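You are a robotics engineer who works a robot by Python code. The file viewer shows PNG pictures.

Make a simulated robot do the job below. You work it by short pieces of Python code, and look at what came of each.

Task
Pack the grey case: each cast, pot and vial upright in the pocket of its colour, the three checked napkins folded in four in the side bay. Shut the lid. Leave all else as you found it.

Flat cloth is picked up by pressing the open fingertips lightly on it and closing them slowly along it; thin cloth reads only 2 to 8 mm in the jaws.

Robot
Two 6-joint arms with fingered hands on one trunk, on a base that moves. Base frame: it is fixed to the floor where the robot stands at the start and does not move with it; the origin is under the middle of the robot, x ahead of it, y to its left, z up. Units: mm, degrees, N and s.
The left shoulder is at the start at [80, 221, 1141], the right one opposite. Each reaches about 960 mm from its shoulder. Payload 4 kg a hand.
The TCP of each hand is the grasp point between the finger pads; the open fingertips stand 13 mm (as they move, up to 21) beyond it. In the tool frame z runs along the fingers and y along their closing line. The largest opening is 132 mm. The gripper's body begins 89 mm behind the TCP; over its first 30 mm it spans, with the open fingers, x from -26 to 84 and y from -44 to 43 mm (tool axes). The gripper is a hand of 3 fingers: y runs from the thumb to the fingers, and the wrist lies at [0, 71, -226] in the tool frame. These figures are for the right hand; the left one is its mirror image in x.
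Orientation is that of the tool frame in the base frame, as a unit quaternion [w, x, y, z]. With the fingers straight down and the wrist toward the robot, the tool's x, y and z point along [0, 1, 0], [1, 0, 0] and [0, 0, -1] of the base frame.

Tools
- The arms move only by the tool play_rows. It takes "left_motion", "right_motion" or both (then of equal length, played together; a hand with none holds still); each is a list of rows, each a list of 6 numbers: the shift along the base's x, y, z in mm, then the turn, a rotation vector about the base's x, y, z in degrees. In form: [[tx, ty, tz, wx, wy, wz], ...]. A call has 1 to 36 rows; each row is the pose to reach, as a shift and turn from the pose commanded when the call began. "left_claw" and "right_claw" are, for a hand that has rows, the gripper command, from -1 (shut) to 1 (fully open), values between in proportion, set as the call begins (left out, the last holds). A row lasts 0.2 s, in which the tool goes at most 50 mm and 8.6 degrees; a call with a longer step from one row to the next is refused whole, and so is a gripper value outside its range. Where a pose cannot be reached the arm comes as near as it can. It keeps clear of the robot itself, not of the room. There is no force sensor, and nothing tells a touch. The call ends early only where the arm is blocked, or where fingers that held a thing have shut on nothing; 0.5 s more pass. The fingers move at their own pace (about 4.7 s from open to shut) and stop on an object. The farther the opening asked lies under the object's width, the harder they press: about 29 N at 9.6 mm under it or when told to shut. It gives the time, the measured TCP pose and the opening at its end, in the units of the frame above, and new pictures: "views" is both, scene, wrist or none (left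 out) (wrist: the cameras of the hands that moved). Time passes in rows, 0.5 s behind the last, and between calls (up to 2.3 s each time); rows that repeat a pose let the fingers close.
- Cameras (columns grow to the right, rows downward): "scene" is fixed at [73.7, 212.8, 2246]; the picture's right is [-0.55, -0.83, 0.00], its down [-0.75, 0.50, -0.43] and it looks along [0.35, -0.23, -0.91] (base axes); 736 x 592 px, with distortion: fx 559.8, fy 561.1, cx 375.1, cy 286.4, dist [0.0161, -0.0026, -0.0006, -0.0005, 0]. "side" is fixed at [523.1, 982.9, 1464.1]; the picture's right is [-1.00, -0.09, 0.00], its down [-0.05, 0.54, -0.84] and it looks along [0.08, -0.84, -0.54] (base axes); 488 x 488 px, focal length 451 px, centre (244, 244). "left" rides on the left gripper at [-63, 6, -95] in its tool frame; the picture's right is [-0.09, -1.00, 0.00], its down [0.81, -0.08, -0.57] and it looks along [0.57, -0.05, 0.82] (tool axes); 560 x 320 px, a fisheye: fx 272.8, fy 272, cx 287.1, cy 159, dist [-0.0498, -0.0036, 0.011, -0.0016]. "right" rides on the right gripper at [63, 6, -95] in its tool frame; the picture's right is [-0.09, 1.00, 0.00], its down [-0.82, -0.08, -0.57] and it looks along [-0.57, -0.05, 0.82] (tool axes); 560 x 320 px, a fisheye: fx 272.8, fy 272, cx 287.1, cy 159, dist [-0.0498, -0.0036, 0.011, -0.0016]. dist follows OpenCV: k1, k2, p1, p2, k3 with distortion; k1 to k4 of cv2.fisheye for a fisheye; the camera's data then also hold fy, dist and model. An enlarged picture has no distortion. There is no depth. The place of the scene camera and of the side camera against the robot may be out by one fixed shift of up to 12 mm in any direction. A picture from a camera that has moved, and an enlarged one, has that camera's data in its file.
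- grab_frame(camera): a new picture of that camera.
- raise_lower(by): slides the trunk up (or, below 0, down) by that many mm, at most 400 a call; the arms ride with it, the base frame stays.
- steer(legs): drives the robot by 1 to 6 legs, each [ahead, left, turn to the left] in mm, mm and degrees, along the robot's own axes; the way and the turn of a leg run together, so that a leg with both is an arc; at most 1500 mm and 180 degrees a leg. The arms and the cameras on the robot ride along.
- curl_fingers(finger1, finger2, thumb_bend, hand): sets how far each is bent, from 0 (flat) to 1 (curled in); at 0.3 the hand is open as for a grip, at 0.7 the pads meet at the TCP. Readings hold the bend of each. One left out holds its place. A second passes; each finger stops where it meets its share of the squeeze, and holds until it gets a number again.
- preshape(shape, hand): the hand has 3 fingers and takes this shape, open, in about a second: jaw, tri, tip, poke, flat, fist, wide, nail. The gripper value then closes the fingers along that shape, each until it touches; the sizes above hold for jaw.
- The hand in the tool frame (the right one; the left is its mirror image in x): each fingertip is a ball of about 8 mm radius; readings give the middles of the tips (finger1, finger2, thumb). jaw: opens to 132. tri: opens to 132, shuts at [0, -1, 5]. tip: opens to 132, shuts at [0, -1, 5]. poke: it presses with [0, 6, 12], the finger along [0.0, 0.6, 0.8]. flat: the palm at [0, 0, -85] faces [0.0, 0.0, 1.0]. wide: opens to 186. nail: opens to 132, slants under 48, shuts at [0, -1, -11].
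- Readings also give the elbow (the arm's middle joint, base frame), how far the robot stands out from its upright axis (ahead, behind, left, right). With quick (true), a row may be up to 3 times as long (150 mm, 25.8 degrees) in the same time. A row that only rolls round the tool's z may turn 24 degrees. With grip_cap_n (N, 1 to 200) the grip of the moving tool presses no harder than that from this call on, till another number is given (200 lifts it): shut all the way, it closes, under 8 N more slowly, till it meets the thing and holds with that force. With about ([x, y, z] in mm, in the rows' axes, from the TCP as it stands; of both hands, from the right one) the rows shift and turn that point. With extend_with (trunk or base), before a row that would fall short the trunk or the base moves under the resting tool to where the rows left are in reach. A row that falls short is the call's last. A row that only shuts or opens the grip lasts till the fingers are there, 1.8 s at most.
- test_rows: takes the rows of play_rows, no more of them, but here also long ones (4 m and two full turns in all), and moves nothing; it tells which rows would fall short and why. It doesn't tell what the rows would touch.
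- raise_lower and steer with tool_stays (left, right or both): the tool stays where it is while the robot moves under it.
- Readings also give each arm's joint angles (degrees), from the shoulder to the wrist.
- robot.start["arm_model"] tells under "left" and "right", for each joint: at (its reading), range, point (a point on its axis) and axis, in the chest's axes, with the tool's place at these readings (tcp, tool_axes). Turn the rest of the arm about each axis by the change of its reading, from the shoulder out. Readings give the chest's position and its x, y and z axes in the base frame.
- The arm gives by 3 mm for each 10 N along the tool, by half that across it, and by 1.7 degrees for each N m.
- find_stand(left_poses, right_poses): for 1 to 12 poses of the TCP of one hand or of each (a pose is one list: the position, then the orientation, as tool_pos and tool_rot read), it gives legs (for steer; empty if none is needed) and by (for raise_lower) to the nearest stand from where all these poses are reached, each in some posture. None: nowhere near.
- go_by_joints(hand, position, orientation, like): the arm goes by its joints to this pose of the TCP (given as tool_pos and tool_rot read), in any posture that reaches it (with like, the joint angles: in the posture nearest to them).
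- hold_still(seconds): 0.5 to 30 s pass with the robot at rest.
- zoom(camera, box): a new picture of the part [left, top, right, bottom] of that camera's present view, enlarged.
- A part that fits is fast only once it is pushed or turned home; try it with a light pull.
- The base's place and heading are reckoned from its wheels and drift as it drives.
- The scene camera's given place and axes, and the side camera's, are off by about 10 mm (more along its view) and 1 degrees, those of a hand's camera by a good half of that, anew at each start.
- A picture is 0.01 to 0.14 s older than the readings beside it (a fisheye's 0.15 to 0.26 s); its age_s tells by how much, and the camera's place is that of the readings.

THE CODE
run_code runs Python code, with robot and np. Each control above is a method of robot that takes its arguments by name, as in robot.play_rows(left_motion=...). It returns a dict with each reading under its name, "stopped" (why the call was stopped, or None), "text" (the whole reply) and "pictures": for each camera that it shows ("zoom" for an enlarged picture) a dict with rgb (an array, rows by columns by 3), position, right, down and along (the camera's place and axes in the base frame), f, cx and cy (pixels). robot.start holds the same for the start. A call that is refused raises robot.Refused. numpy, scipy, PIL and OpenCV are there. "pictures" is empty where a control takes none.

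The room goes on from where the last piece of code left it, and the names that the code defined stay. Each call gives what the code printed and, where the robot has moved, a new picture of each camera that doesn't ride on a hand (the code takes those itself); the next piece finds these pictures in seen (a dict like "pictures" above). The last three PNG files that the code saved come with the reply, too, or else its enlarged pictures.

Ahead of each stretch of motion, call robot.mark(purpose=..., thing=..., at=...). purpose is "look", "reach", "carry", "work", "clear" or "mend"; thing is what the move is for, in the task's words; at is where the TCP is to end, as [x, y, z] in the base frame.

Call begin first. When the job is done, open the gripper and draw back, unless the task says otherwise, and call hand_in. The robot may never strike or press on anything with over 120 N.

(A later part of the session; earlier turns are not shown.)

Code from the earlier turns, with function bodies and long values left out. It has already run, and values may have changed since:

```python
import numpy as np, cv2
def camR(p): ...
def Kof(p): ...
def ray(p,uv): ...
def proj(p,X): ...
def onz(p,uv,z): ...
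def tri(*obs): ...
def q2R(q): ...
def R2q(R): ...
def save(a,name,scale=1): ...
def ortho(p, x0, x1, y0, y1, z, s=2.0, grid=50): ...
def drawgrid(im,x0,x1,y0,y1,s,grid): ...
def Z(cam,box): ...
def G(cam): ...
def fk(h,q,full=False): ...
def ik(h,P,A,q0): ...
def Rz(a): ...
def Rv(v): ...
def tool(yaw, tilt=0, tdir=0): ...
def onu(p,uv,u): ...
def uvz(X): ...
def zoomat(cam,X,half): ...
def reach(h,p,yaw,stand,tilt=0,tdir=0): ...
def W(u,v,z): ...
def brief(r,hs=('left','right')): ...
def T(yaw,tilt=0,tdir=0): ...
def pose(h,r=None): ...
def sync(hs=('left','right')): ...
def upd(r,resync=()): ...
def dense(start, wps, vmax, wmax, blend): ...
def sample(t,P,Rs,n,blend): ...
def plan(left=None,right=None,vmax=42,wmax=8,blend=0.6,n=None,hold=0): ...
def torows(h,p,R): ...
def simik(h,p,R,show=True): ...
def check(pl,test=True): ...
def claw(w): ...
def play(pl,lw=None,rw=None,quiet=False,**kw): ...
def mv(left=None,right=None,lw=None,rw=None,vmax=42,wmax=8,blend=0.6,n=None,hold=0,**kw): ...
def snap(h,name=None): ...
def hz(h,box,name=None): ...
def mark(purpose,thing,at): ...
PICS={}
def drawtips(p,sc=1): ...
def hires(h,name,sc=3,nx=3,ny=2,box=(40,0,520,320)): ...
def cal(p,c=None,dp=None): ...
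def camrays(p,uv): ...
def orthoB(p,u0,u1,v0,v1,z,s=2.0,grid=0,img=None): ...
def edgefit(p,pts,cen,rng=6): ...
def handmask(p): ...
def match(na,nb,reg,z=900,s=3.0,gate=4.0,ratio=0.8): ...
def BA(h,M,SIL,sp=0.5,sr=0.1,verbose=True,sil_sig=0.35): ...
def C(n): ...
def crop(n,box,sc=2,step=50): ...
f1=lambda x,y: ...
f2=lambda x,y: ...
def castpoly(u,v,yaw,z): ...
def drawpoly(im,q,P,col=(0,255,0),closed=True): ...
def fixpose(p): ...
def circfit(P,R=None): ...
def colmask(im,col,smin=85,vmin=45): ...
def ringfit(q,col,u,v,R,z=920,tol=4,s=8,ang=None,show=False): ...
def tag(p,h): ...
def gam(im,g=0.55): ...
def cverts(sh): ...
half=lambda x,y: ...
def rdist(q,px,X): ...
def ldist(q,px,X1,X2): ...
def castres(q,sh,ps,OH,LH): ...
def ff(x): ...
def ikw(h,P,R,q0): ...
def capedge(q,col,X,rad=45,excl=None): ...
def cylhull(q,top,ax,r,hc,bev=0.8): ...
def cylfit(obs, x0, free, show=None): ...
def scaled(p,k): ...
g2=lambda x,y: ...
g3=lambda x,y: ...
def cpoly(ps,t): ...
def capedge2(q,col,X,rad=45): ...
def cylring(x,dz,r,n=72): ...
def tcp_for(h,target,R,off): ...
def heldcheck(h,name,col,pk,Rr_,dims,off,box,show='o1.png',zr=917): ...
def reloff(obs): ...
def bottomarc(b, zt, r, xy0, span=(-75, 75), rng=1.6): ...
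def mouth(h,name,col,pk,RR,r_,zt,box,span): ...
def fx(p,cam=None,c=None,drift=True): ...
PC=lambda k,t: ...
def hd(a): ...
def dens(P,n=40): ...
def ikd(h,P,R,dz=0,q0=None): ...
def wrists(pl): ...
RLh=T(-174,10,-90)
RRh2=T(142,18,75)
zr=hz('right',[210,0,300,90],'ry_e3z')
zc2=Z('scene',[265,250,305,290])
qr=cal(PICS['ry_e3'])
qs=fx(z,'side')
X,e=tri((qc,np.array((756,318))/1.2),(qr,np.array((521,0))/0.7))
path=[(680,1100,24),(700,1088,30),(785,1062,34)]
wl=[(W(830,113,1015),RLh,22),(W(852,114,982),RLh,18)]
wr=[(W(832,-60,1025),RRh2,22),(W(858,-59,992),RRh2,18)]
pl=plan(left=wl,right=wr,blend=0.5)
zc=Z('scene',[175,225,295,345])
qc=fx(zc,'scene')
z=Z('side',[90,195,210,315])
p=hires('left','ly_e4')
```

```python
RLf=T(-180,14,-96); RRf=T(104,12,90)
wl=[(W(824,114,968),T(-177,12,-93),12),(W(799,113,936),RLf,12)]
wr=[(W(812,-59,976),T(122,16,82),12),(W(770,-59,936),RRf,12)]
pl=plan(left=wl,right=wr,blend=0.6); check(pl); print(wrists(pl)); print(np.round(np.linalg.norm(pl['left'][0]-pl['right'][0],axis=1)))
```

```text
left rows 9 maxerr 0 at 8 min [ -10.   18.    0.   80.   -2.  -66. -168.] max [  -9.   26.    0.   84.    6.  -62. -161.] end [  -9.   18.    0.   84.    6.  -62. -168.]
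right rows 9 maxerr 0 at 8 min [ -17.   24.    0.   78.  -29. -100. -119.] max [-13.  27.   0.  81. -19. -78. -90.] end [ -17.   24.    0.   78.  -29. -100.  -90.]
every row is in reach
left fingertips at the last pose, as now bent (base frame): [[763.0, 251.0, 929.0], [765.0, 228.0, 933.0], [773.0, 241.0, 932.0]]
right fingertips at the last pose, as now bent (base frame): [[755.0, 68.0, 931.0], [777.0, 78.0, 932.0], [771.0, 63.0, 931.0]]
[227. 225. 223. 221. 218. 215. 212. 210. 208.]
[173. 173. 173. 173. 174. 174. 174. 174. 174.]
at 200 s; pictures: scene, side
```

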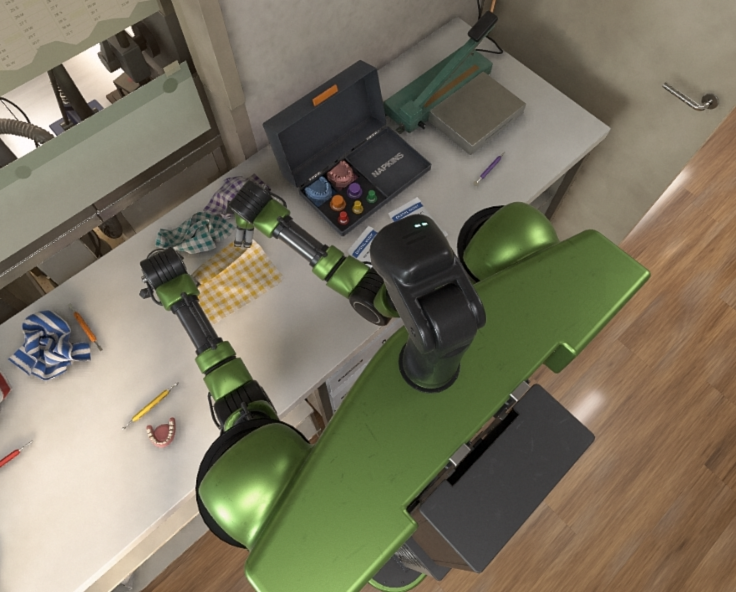

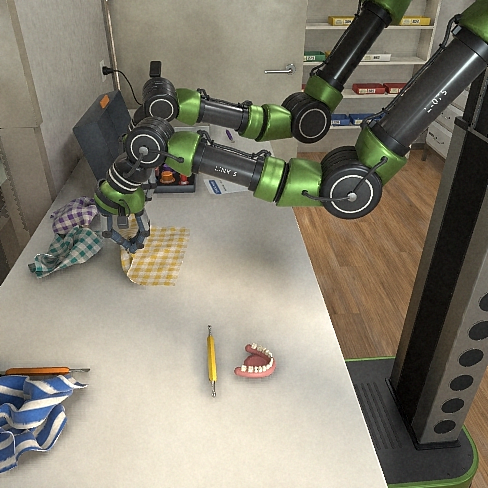

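```python
RLf=T(-178,14,-96)
wl=[(W(824,114,968),T(-176,12,-93),12),(W(799,113,936),RLf,12)]
pl=plan(left=wl,right=wr,blend=0.6)
mark('work','yellow checked napkin, first fold',W(765,-59,921))
r=play(pl)
zc=Z('scene',[175,225,295,345]); qc=fx(zc,'scene')
save(orthoB(qc,680,920,-120,180,905,3.5,grid=20),'a.png',1)
z=Z('side',[100,195,220,315]); save(z['rgb'],'c.png',1.7)
p=hires('right','ry_e5'); save(p['rgb'],'b.png',0.7); p=hires('left','ly_e5')
```

```text
t 202.1 stopped None base [157.4, 41.5, 9.9] chest z 1466.8
  left uvz [798.6 113.1 935.9] yaw -178.2 tilt 13.9 w 0.0 q [  -9.   18.    0.   85.    4.  -63. -165.]
  right uvz [769.6 -59.5 937.2] yaw 104.5 tilt 11.8 w 0.0 q [ -18.   24.    0.   79.  -29. -100.  -91.]
  off cmd left [-0.4  0.1 -0.1] 0.19 deg
  off cmd right [-0.4 -0.5  1.2] 0.27 deg
at 205 s; pictures: scene, side, a.png, c.png, b.png
```

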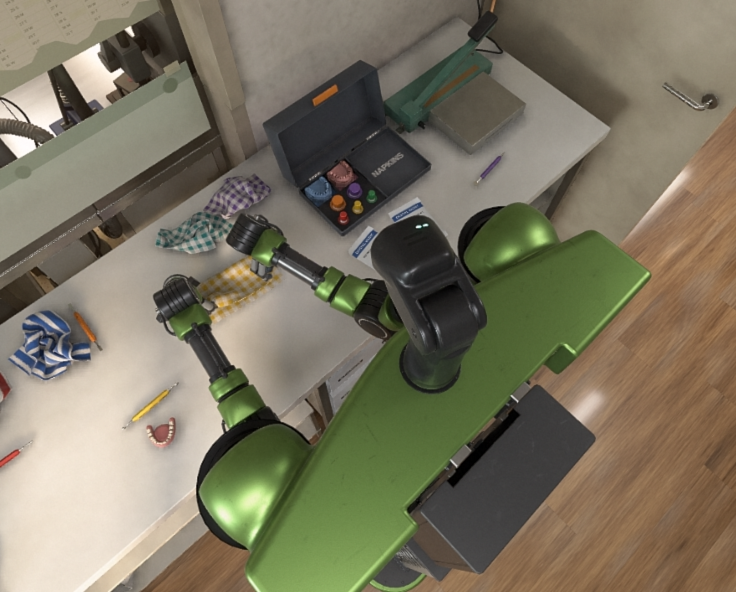

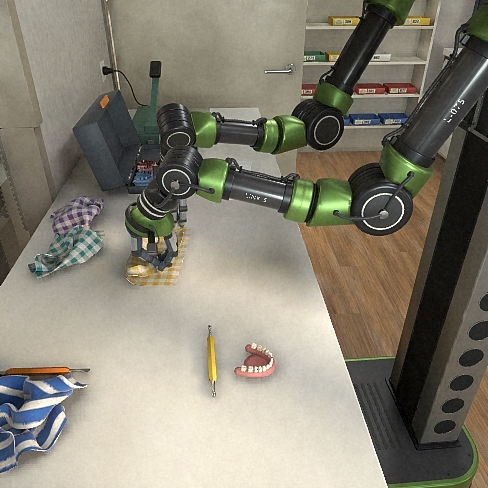

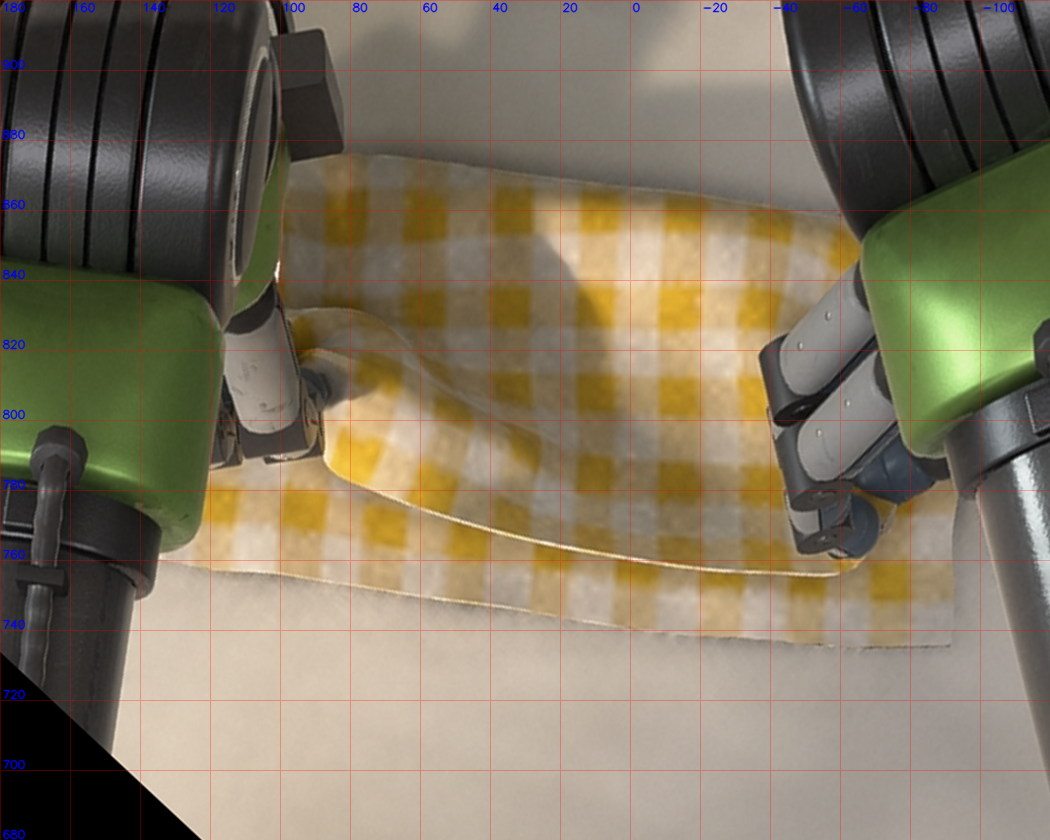

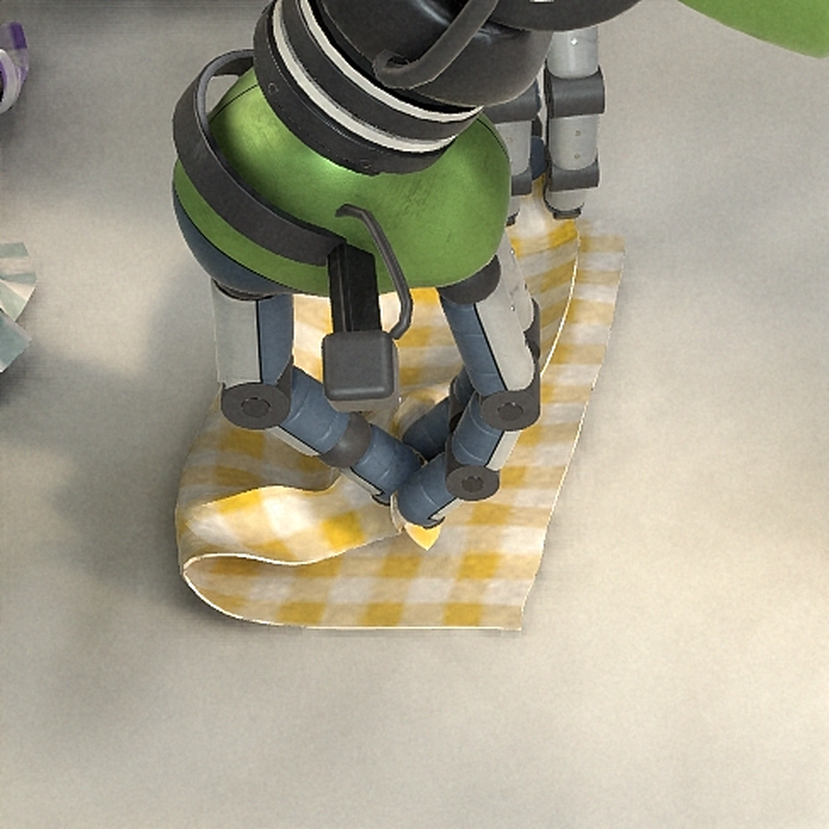

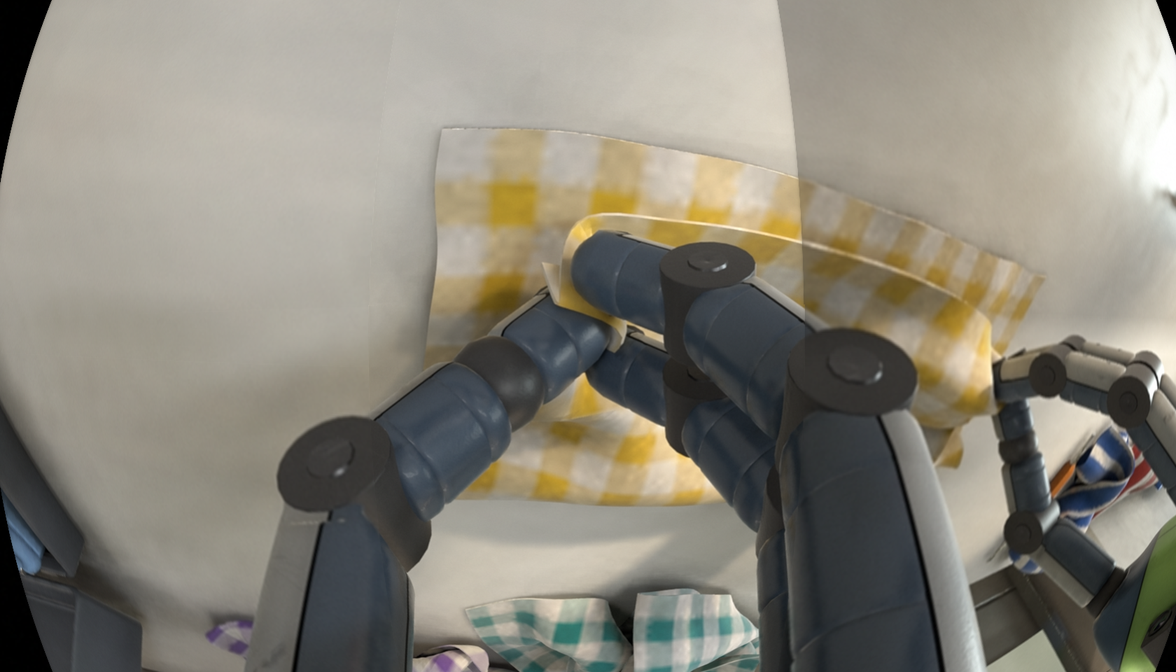

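```python
RLf2=T(-180,10,-96); RRf2=T(98,8,90)
r=mv(left=[(W(790,113,921),RLf2,8)],right=[(W(761,-60,921),RRf2,8)],blend=0.4)
mark('clear','yellow checked napkin',W(770,-85,975))
r=mv(left=[(W(780,114,921),RLf2,3)],right=[(W(760,-71,921.5),RRf2,3)],lw=30,rw=30,blend=0,n=5,hold=1)
p=hires('right','ry_e6'); save(p['rgb'],'b.png',0.7)
z=Z('side',[100,195,220,315]); save(z['rgb'],'c.png',1.7)
```

```text
t 205.7 stopped None base [157.4, 41.5, 9.9] chest z 1466.8
  left uvz [788.9 112.6 921.7] yaw 179.8 tilt 10.0 w 0.0 q [ -11.   16.    0.   85.    1.  -61. -166.]
  right uvz [760.6 -60.7 921.9] yaw 98.0 tilt 7.8 w 0.0 q [ -19.   24.    0.   75.  -33. -103.  -84.]
  off cmd left [-1.1 -0.4  0.7] 0.16 deg
  off cmd right [-0.4 -0.7  0.9] 0.21 deg
t 207.2 stopped None base [157.4, 41.5, 9.9] chest z 1466.8
  left uvz [779.3 113.5 920.9] yaw 179.8 tilt 10.0 w 29.4 q [ -11.   15.    0.   87.    1.  -62. -166.]
  right uvz [759.6 -70.9 922.6] yaw 98.0 tilt 7.8 w 29.4 q [ -18.   23.    0.   76.  -33. -103.  -85.]
  off cmd left [-0.7 -0.5 -0.1] 0.16 deg
  off cmd right [-0.4  0.1  1.1] 0.21 deg
at 207 s; pictures: scene, side, b.png, c.png
```

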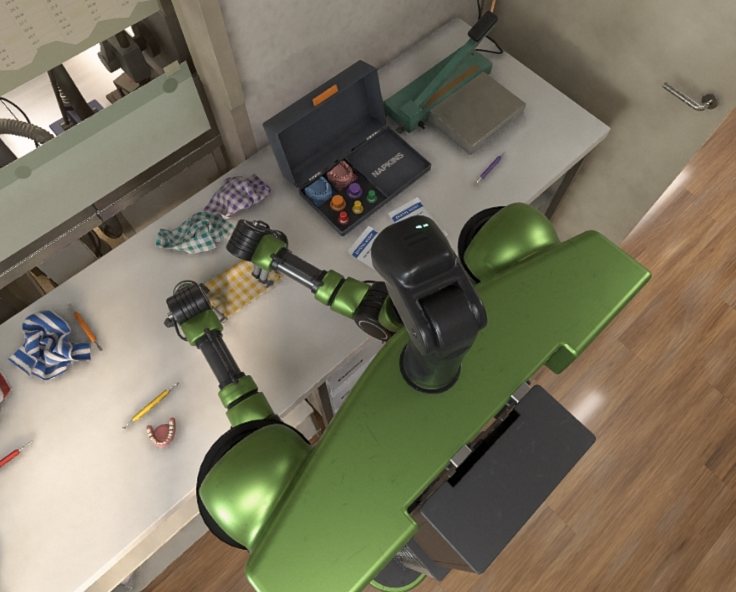

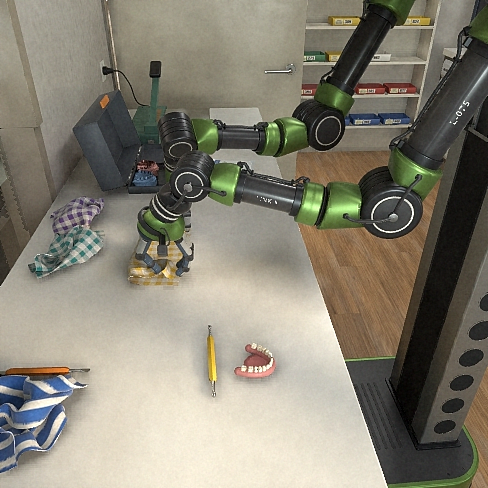

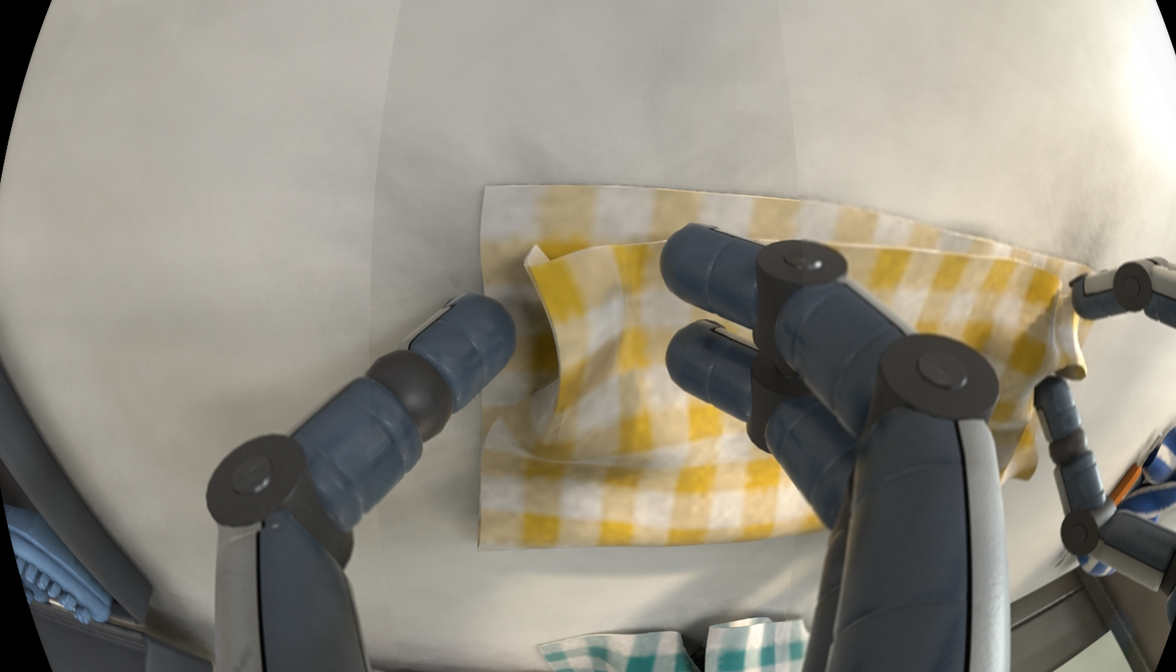

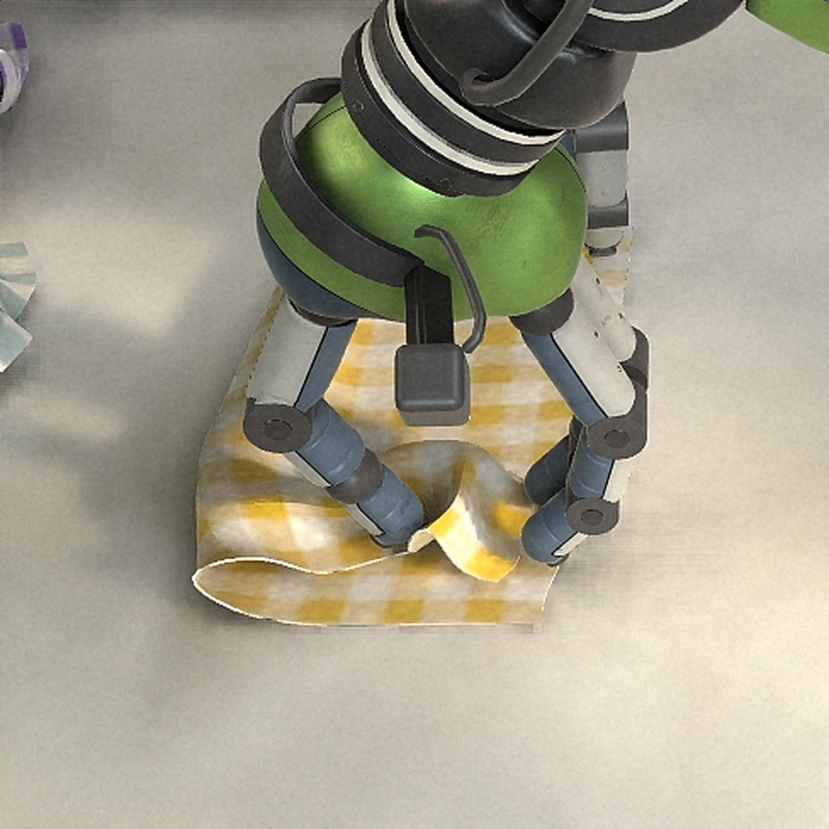

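```python
RLp=T(-180,6,-96); RRp=T(88,3,88)
wl=[(W(783,114,946),RLf2,12),(W(822,110,962),RLp,16)]
wr=[(W(763,-71,946),RRf2,12),(W(836,-58,962),RRp,24)]
pl=plan(left=wl,right=wr,blend=0.6); check(pl); print(wrists(pl))
mark('work','yellow checked napkin, press the fold',W(836,-58,916))
r=play(pl,lw=56,rw=36)
p=hires('right','ry_e7'); save(p['rgb'],'b.png',0.7); p=hires('left','ly_e7'); save(p['rgb'],'a.png',0.7)
z=Z('side',[110,215,200,305]); save(z['rgb'],'c.png',1.7)
```

```text
left rows 6 maxerr 0 at 2 min [ -12.   15.    0.   82.   -3.  -65. -166.] max [ -11.   23.    0.   88.    1.  -63. -166.] end [ -12.   23.    0.   82.   -3.  -65. -166.]
right rows 6 maxerr 0 at 3 min [ -18.   24.    0.   50.  -35. -106.  -87.] max [ -18.   42.    0.   77.  -33. -104.  -74.] end [ -18.   42.    0.   50.  -35. -105.  -74.]
every row is in reach
left fingertips at the last pose, as now bent (base frame): [[768.0, 250.0, 956.0], [772.0, 226.0, 958.0], [816.0, 246.0, 958.0]]
right fingertips at the last pose, as now bent (base frame): [[819.0, 100.0, 959.0], [843.0, 103.0, 959.0], [837.0, 55.0, 957.0]]
[190. 189. 183. 173. 164. 157.]
t 209.0 stopped None base [157.4, 41.5, 9.9] chest z 1466.7
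  left uvz [821.  110.5 962.4] yaw 179.9 tilt 5.9 w 55.0 q [ -12.   22.    0.   83.   -3.  -66. -166.]
  right uvz [835.6 -57.6 962.3] yaw 87.9 tilt 2.9 w 35.0 q [ -19.   42.    0.   52.  -36. -105.  -75.]
  off cmd left [-1.   0.5  0.4] 0.16 deg
  off cmd right [-0.4  0.4  0.3] 0.18 deg
at 209 s; pictures: scene, side, b.png, a.png, c.png
```

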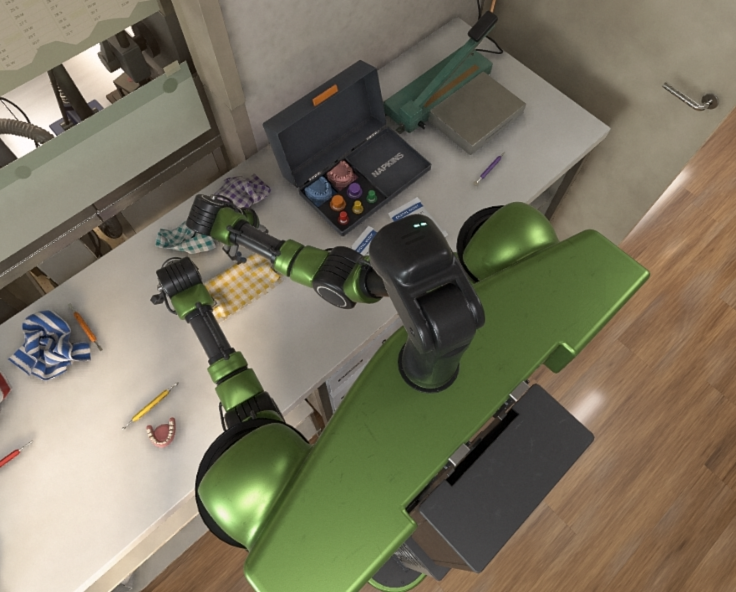

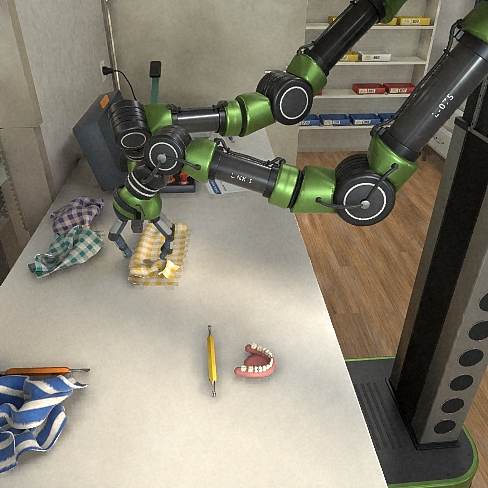

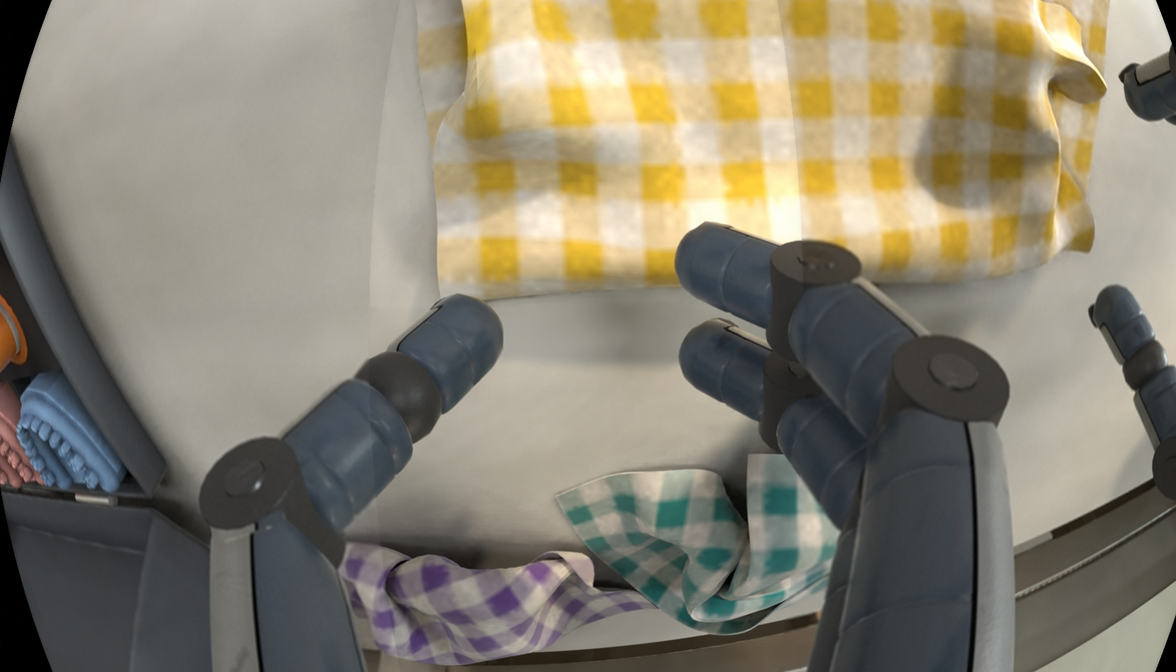

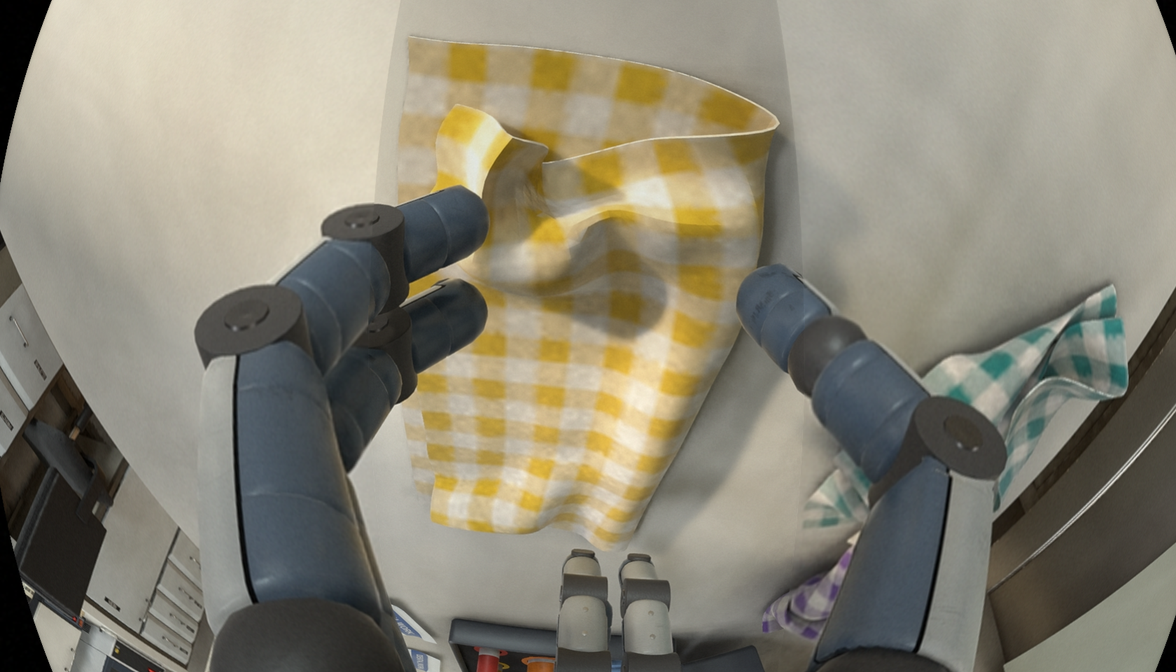

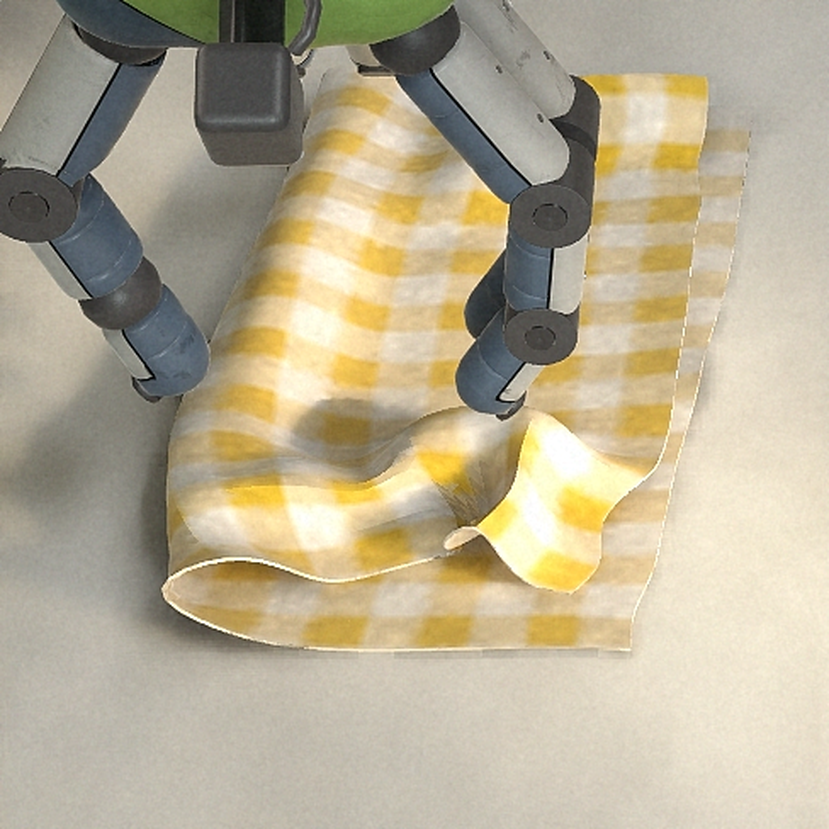

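```python
RLp=T(-180,2,-96); RRp=T(86,0,88)
wl=[(W(823,110,935),RLp,16),(W(823,110,914.5),RLp,8)]
wr=[(W(838,-62,935),RRp,16),(W(838,-62,914.5),RRp,8)]
pl=plan(left=wl,right=wr,blend=0.5); print(wrists(pl)); check(pl)
```

```text
[149. 143. 141. 141. 141.]
left rows 5 maxerr 0 at 4 min [ -14.   22.    0.   75.   -8.  -64. -165.] max [ -13.   23.    0.   81.   -6.  -58. -164.] end [ -14.   22.    0.   75.   -8.  -58. -164.]
right rows 5 maxerr 0 at 3 min [ -19.   43.    0.   33.  -37. -103.  -72.] max [-19.  47.   0.  46. -36. -97. -65.] end [-19.  47.   0.  33. -36. -97. -65.]
every row is in reach
left fingertips at the last pose, as now bent (base frame): [[757.0, 249.0, 908.0], [760.0, 225.0, 909.0], [830.0, 248.0, 911.0]]
right fingertips at the last pose, as now bent (base frame): [[822.0, 99.0, 910.0], [846.0, 102.0, 910.0], [839.0, 48.0, 911.0]]
at 209 s; pictures: scene, side
```

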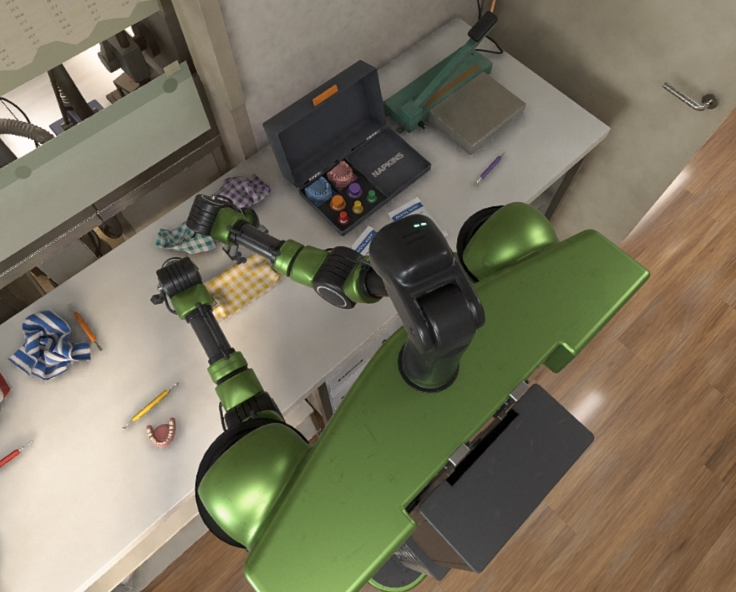

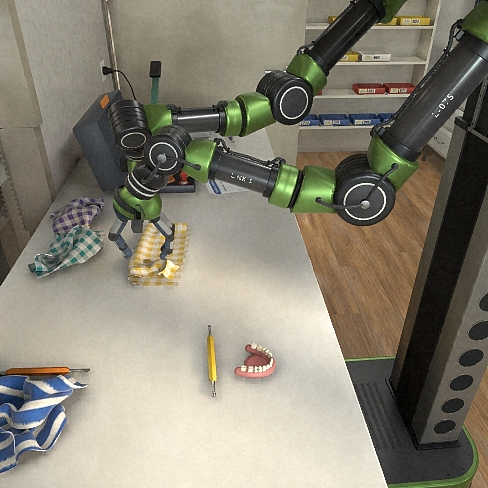

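```python
RLp=T(-180,4,-96); RRp=T(86,2,88)
wl=[(W(823,110,935),RLp,16),(W(823,110,915),RLp,8)]
wr=[(W(838,-62,935),RRp,16),(W(838,-62,915),RRp,8)]
r=mv(left=wl,right=wr,blend=0.5)
z=Z('side',[110,215,200,305]); save(z['rgb'],'a.png',1.5)
RC=T(84,0,0)
wl=[(W(823,112,950),RLp,20),(W(850,250,1010),T(-160,4,-96),40)]
wr=[(W(838,-62,950),RRp,16),(W(806,13,962),RC,20)]
pl=plan(left=wl,right=wr,blend=0.6); print(wrists(pl)); check(pl)
mark('reach','yellow checked napkin, middle of the strip',W(806,13,914))
r=play(pl,lw=30,rw=34)
p=hires('right','ry_f1',box=(0,0,560,320)); save(p['rgb'],'b.png',0.7)
z=Z('side',[110,205,210,305]); save(z['rgb'],'c.png',1.7)
```

```text
t 210.8 stopped None base [157.4, 41.5, 9.9] chest z 1466.8
  left uvz [822.  110.2 916.2] yaw 179.8 tilt 4.1 w 55.0 q [ -13.   22.    0.   76.   -6.  -59. -165.]
  right uvz [838.1 -61.9 916. ] yaw 86.0 tilt 1.7 w 35.2 q [-18.  45.   0.  38. -35. -98. -67.]
  off cmd left [-1.   0.2  1.2] 0.20 deg
  off cmd right [0.1 0.1 1. ] 0.32 deg
[154. 156. 157. 157. 159. 163. 168.]
left rows 7 maxerr 0 at 3 min [ -13.   22.    0.   78.  -10.  -74. -165.] max [  -0.   28.    0.   84.   -6.  -61. -159.] end [  -0.   28.    0.   83.  -10.  -74. -159.]
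right rows 7 maxerr 0 at 6 min [ -26.   43.    0.   41.  -36. -110.  -70.] max [ -18.   45.    0.   46.  -35. -100.  -64.] end [ -26.   45.    0.   45.  -35. -110.  -64.]
every row is in reach
left fingertips at the last pose, as now bent (base frame): [[760.0, 378.0, 1006.0], [772.0, 357.0, 1006.0], [830.0, 403.0, 1005.0]]
right fingertips at the last pose, as now bent (base frame): [[779.0, 169.0, 958.0], [803.0, 170.0, 958.0], [794.0, 116.0, 959.0]]
t 213.2 stopped None base [157.4, 41.5, 9.9] chest z 1466.7
  left uvz [ 849.6  250.5 1009.8] yaw -160.2 tilt 4.1 w 29.8 q [  -0.   27.    0.   84.  -10.  -74. -160.]
  right uvz [805.8  14.1 962.9] yaw 84.1 tilt 0.3 w 33.8 q [ -26.   44.    0.   46.  -35. -111.  -64.]
  off cmd left [-0.4  0.5 -0.2] 0.22 deg
  off cmd right [-0.2  1.1  0.9] 0.27 deg
at 213 s; pictures: scene, side, a.png, b.png, c.png
```

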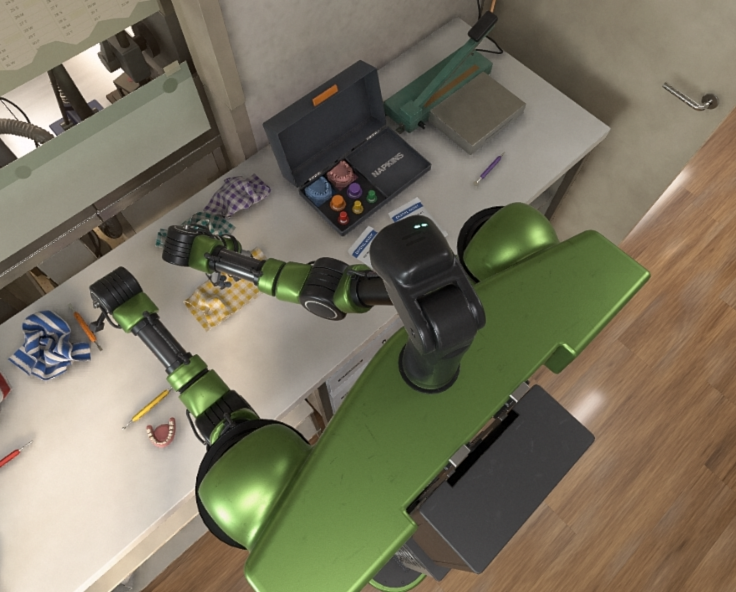

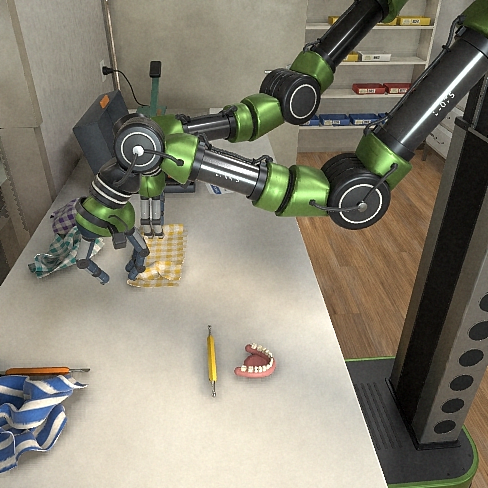

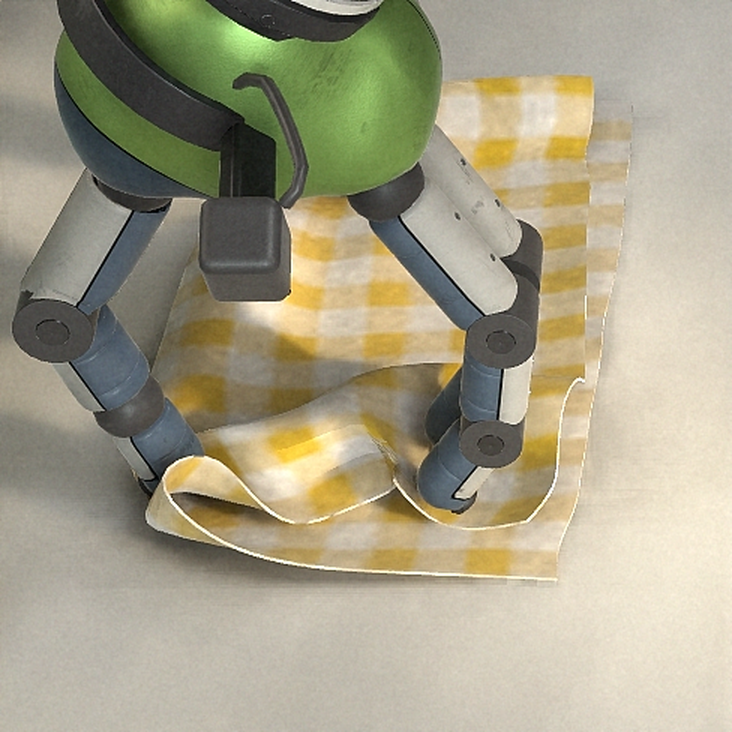

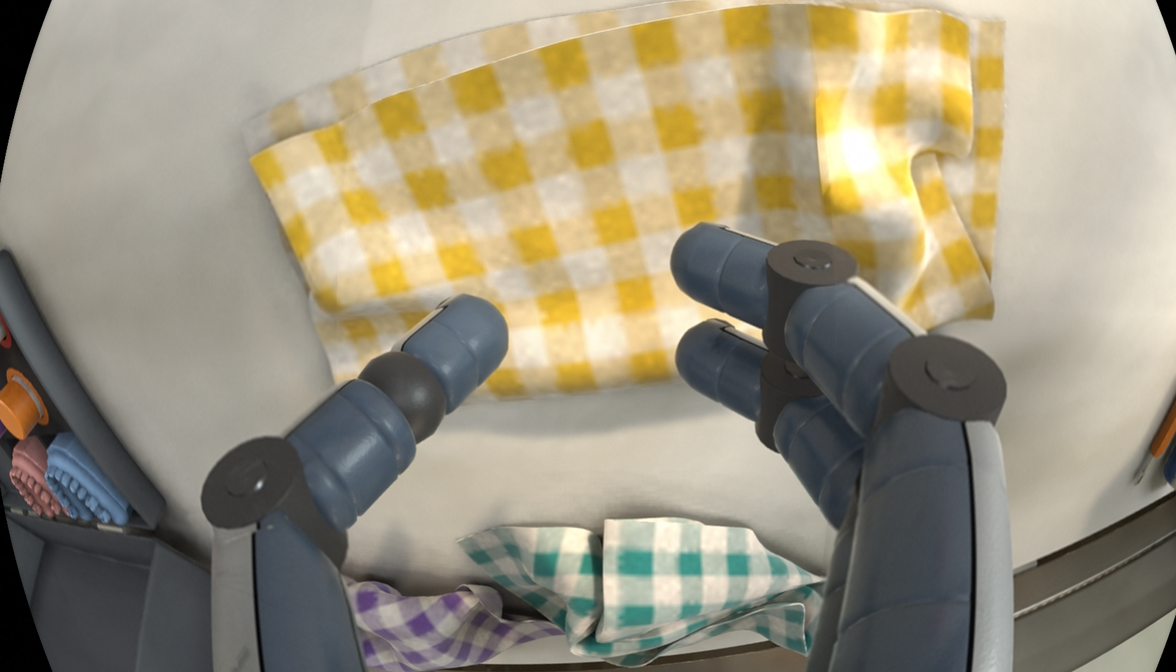

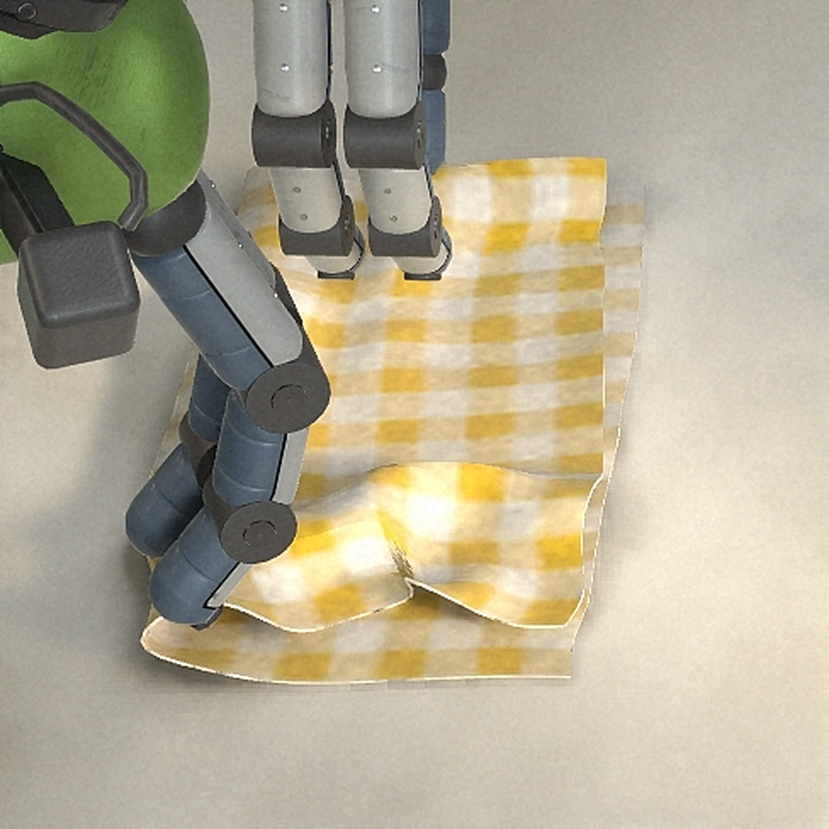

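```python
q=cal(PICS['ry_f1'])
im=orthoB(q,715,895,-120,160,903,4,grid=20); save(im,'a.png',1)
for nm,pt in dict(Y3=(243,122),Y4=(1004,20),foldL=(993,318),foldR=(335,388)).items(): print(nm,uvz(onz(q,np.array(pt)/0.7,902 if nm[0]=='Y' else 908)))
zc=Z('scene',[175,235,295,345]); qc=fx(zc,'scene')
save(orthoB(qc,715,895,-120,160,903,4,grid=20),'b.png',1)
```

```text
Y3 [744.6 -84.6 902. ]
Y4 [756.5 153.8 902. ]
foldL [865.6 153.6 908. ]
foldR [846.  -92.5 908. ]
at 213 s; pictures: a.png, b.png
```

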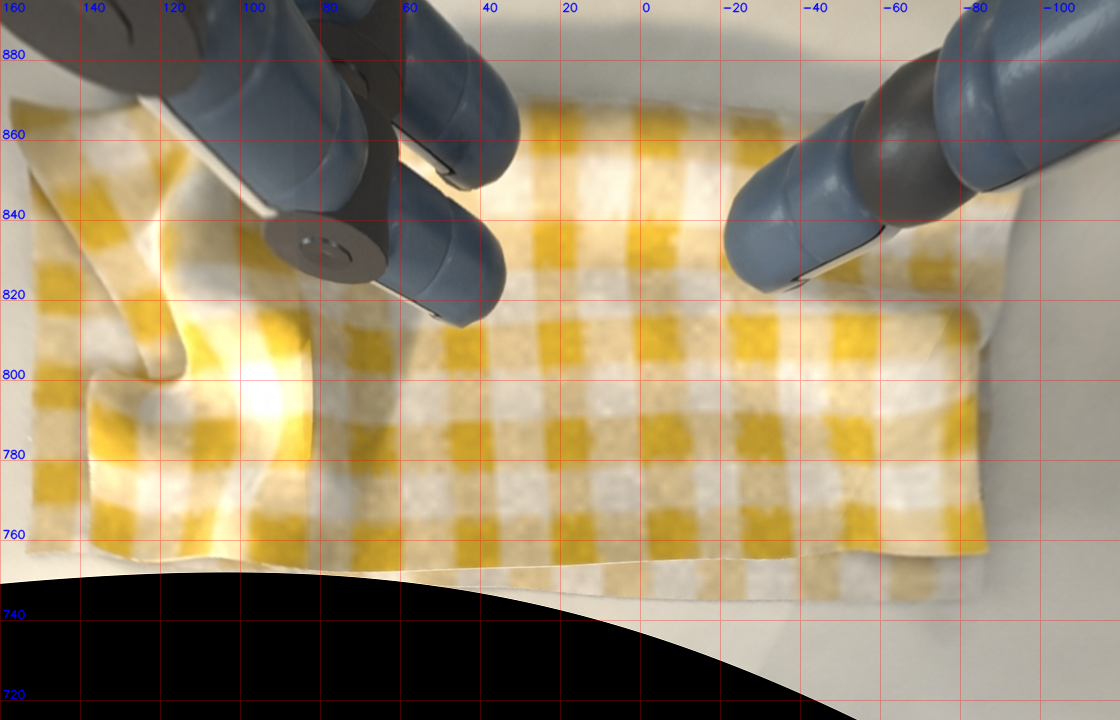

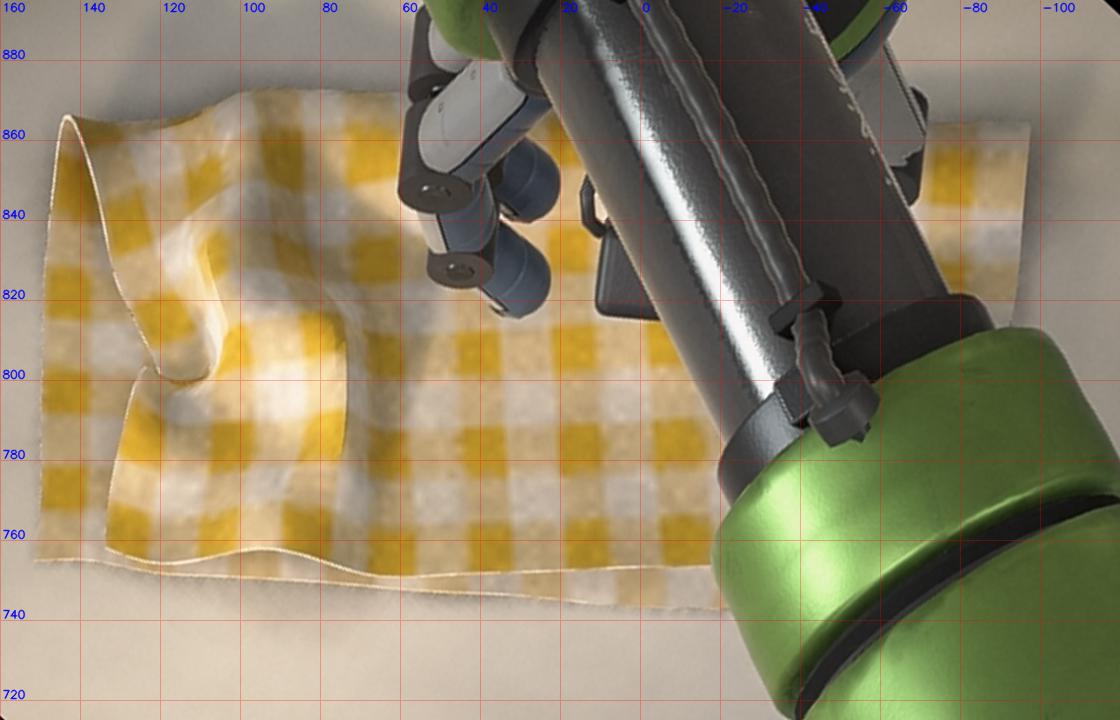

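```python
for dz in (0,-50):
  print('dz',dz)
  for nm,P,R in [('pinch',W(804,28,913),T(87)),('up1',W(804,20,980),T(95,10,90)),('up2',W(804,-60,1070),T(110,20,80)),('up3',W(804,-250,1075),T(110,25,85)),('bay0',W(815,-480,1070),T(100,30,95)),('bay1',W(815,-520,1020),T(95,35,92)),('bay2',W(815,-570,960),T(92,30,92)),('bay3',W(815,-590,925),T(90,20,90))]:
    q,e=ikd('right',P,R,dz); print('  ',nm,int(e),np.round(q))
zc=Z('scene',[320,110,440,220]); qc=fx(zc,'scene')
save(orthoB(qc,690,950,-670,-420,925,3.5,grid=20),'b.png',1)
```

```text
dz 0
   pinch 0 [ -28.   49.    0.   29.  -34. -100.  -58.]
   up1 0 [ -24.   38.    0.   62.  -30. -108.  -77.]
   up2 0 [ -13.   30.    0.   91.  -23. -108. -102.]
   up3 0 [  10.   29.    0.   93.  -11. -105. -120.]
   bay0 0 [  31.   50.    0.   54.   -6.  -96. -131.]
   bay1 0 [  35.   63.    0.   18.   -3.  -77. -129.]
   bay2 28 [  37.   63.    0.   12.   -9.  -65. -125.]
   bay3 28 [  36.   60.    0.   12.  -19.  -59. -117.]
dz -50
   pinch 0 [ -28.   45.    0.   45.  -36. -109.  -65.]
   up1 0 [ -24.   39.    0.   69.  -31. -114.  -81.]
   up2 0 [ -13.   33.    0.   94.  -24. -114. -105.]
   up3 0 [  10.   33.    0.   96.  -11. -111. -121.]
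   bay0 0 [  31.   52.    0.   58.   -6. -102. -131.]
   bay1 0 [  35.   59.    0.   35.   -3.  -90. -129.]
   bay2 15 [  37.   66.    0.   12.   -8.  -71. -126.]
   bay3 12 [  36.   64.    0.   12.  -18.  -64. -119.]
at 213 s; pictures: b.png
```

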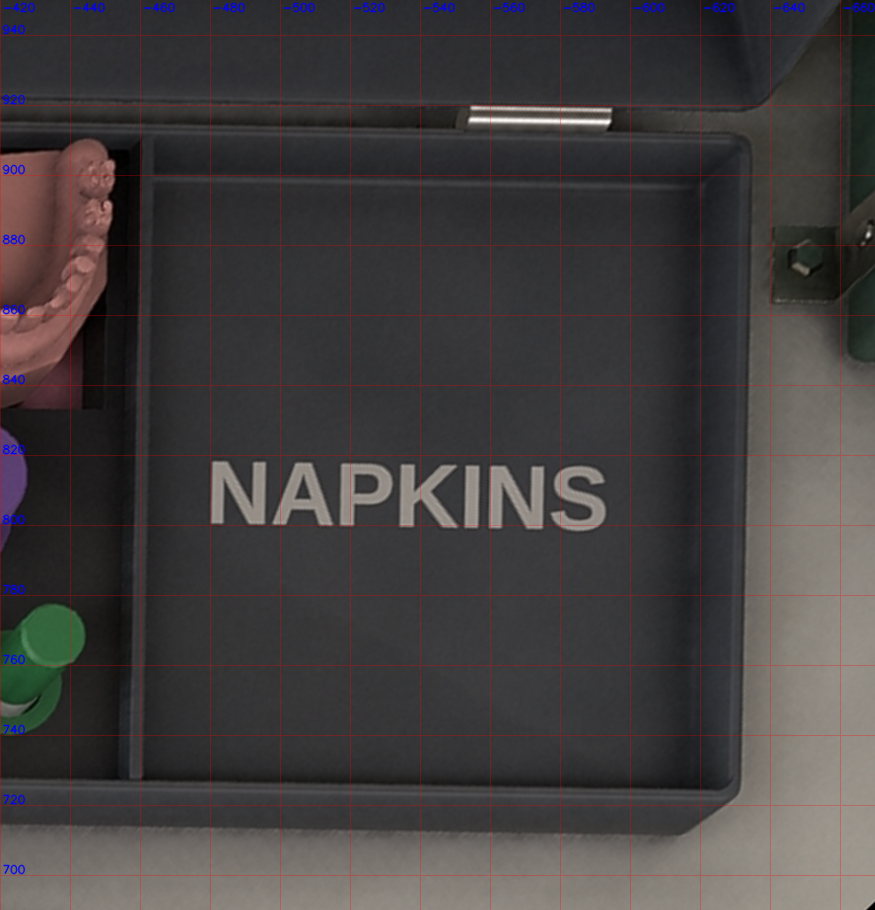

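```python
RC=T(87,0,0)
r=mv(right=[(W(805,28,935),RC,14),(W(805,28,914),RC,8)],blend=0.5)
r=mv(right=[(W(805,28,914),RC)],rw=0,n=1,hold=6,grip_cap_n=7)
print(r['right_fingertips'])
p=hires('right','ry_f2'); save(p['rgb'],'b.png',0.7)
z=Z('side',[110,205,210,305]); save(z['rgb'],'c.png',1.7)
```

```text
t 214.8 stopped None base [157.4, 41.5, 9.9] chest z 1466.8
  right uvz [804.9  28.6 915.2] yaw 87.1 tilt 0.1 w 33.6 q [ -28.   48.    0.   30.  -34. -100.  -58.]
  off cmd right [-0.1  0.6  1.2] 0.14 deg
t 218.2 stopped None base [157.4, 41.5, 9.9] chest z 1466.8
  right uvz [805.4  27.9 916.2] yaw 87.0 tilt 0.2 w 0.0 q [ -28.   49.    0.   30.  -34. -100.  -58.]
  off cmd right [ 0.4 -0.1  2.2] 0.17 deg
[[12.0, 5.6, 7.2], [-12.1, 6.0, 5.9], [-0.1, -6.3, 5.7]]
at 218 s; pictures: scene, side, b.png, c.png
```

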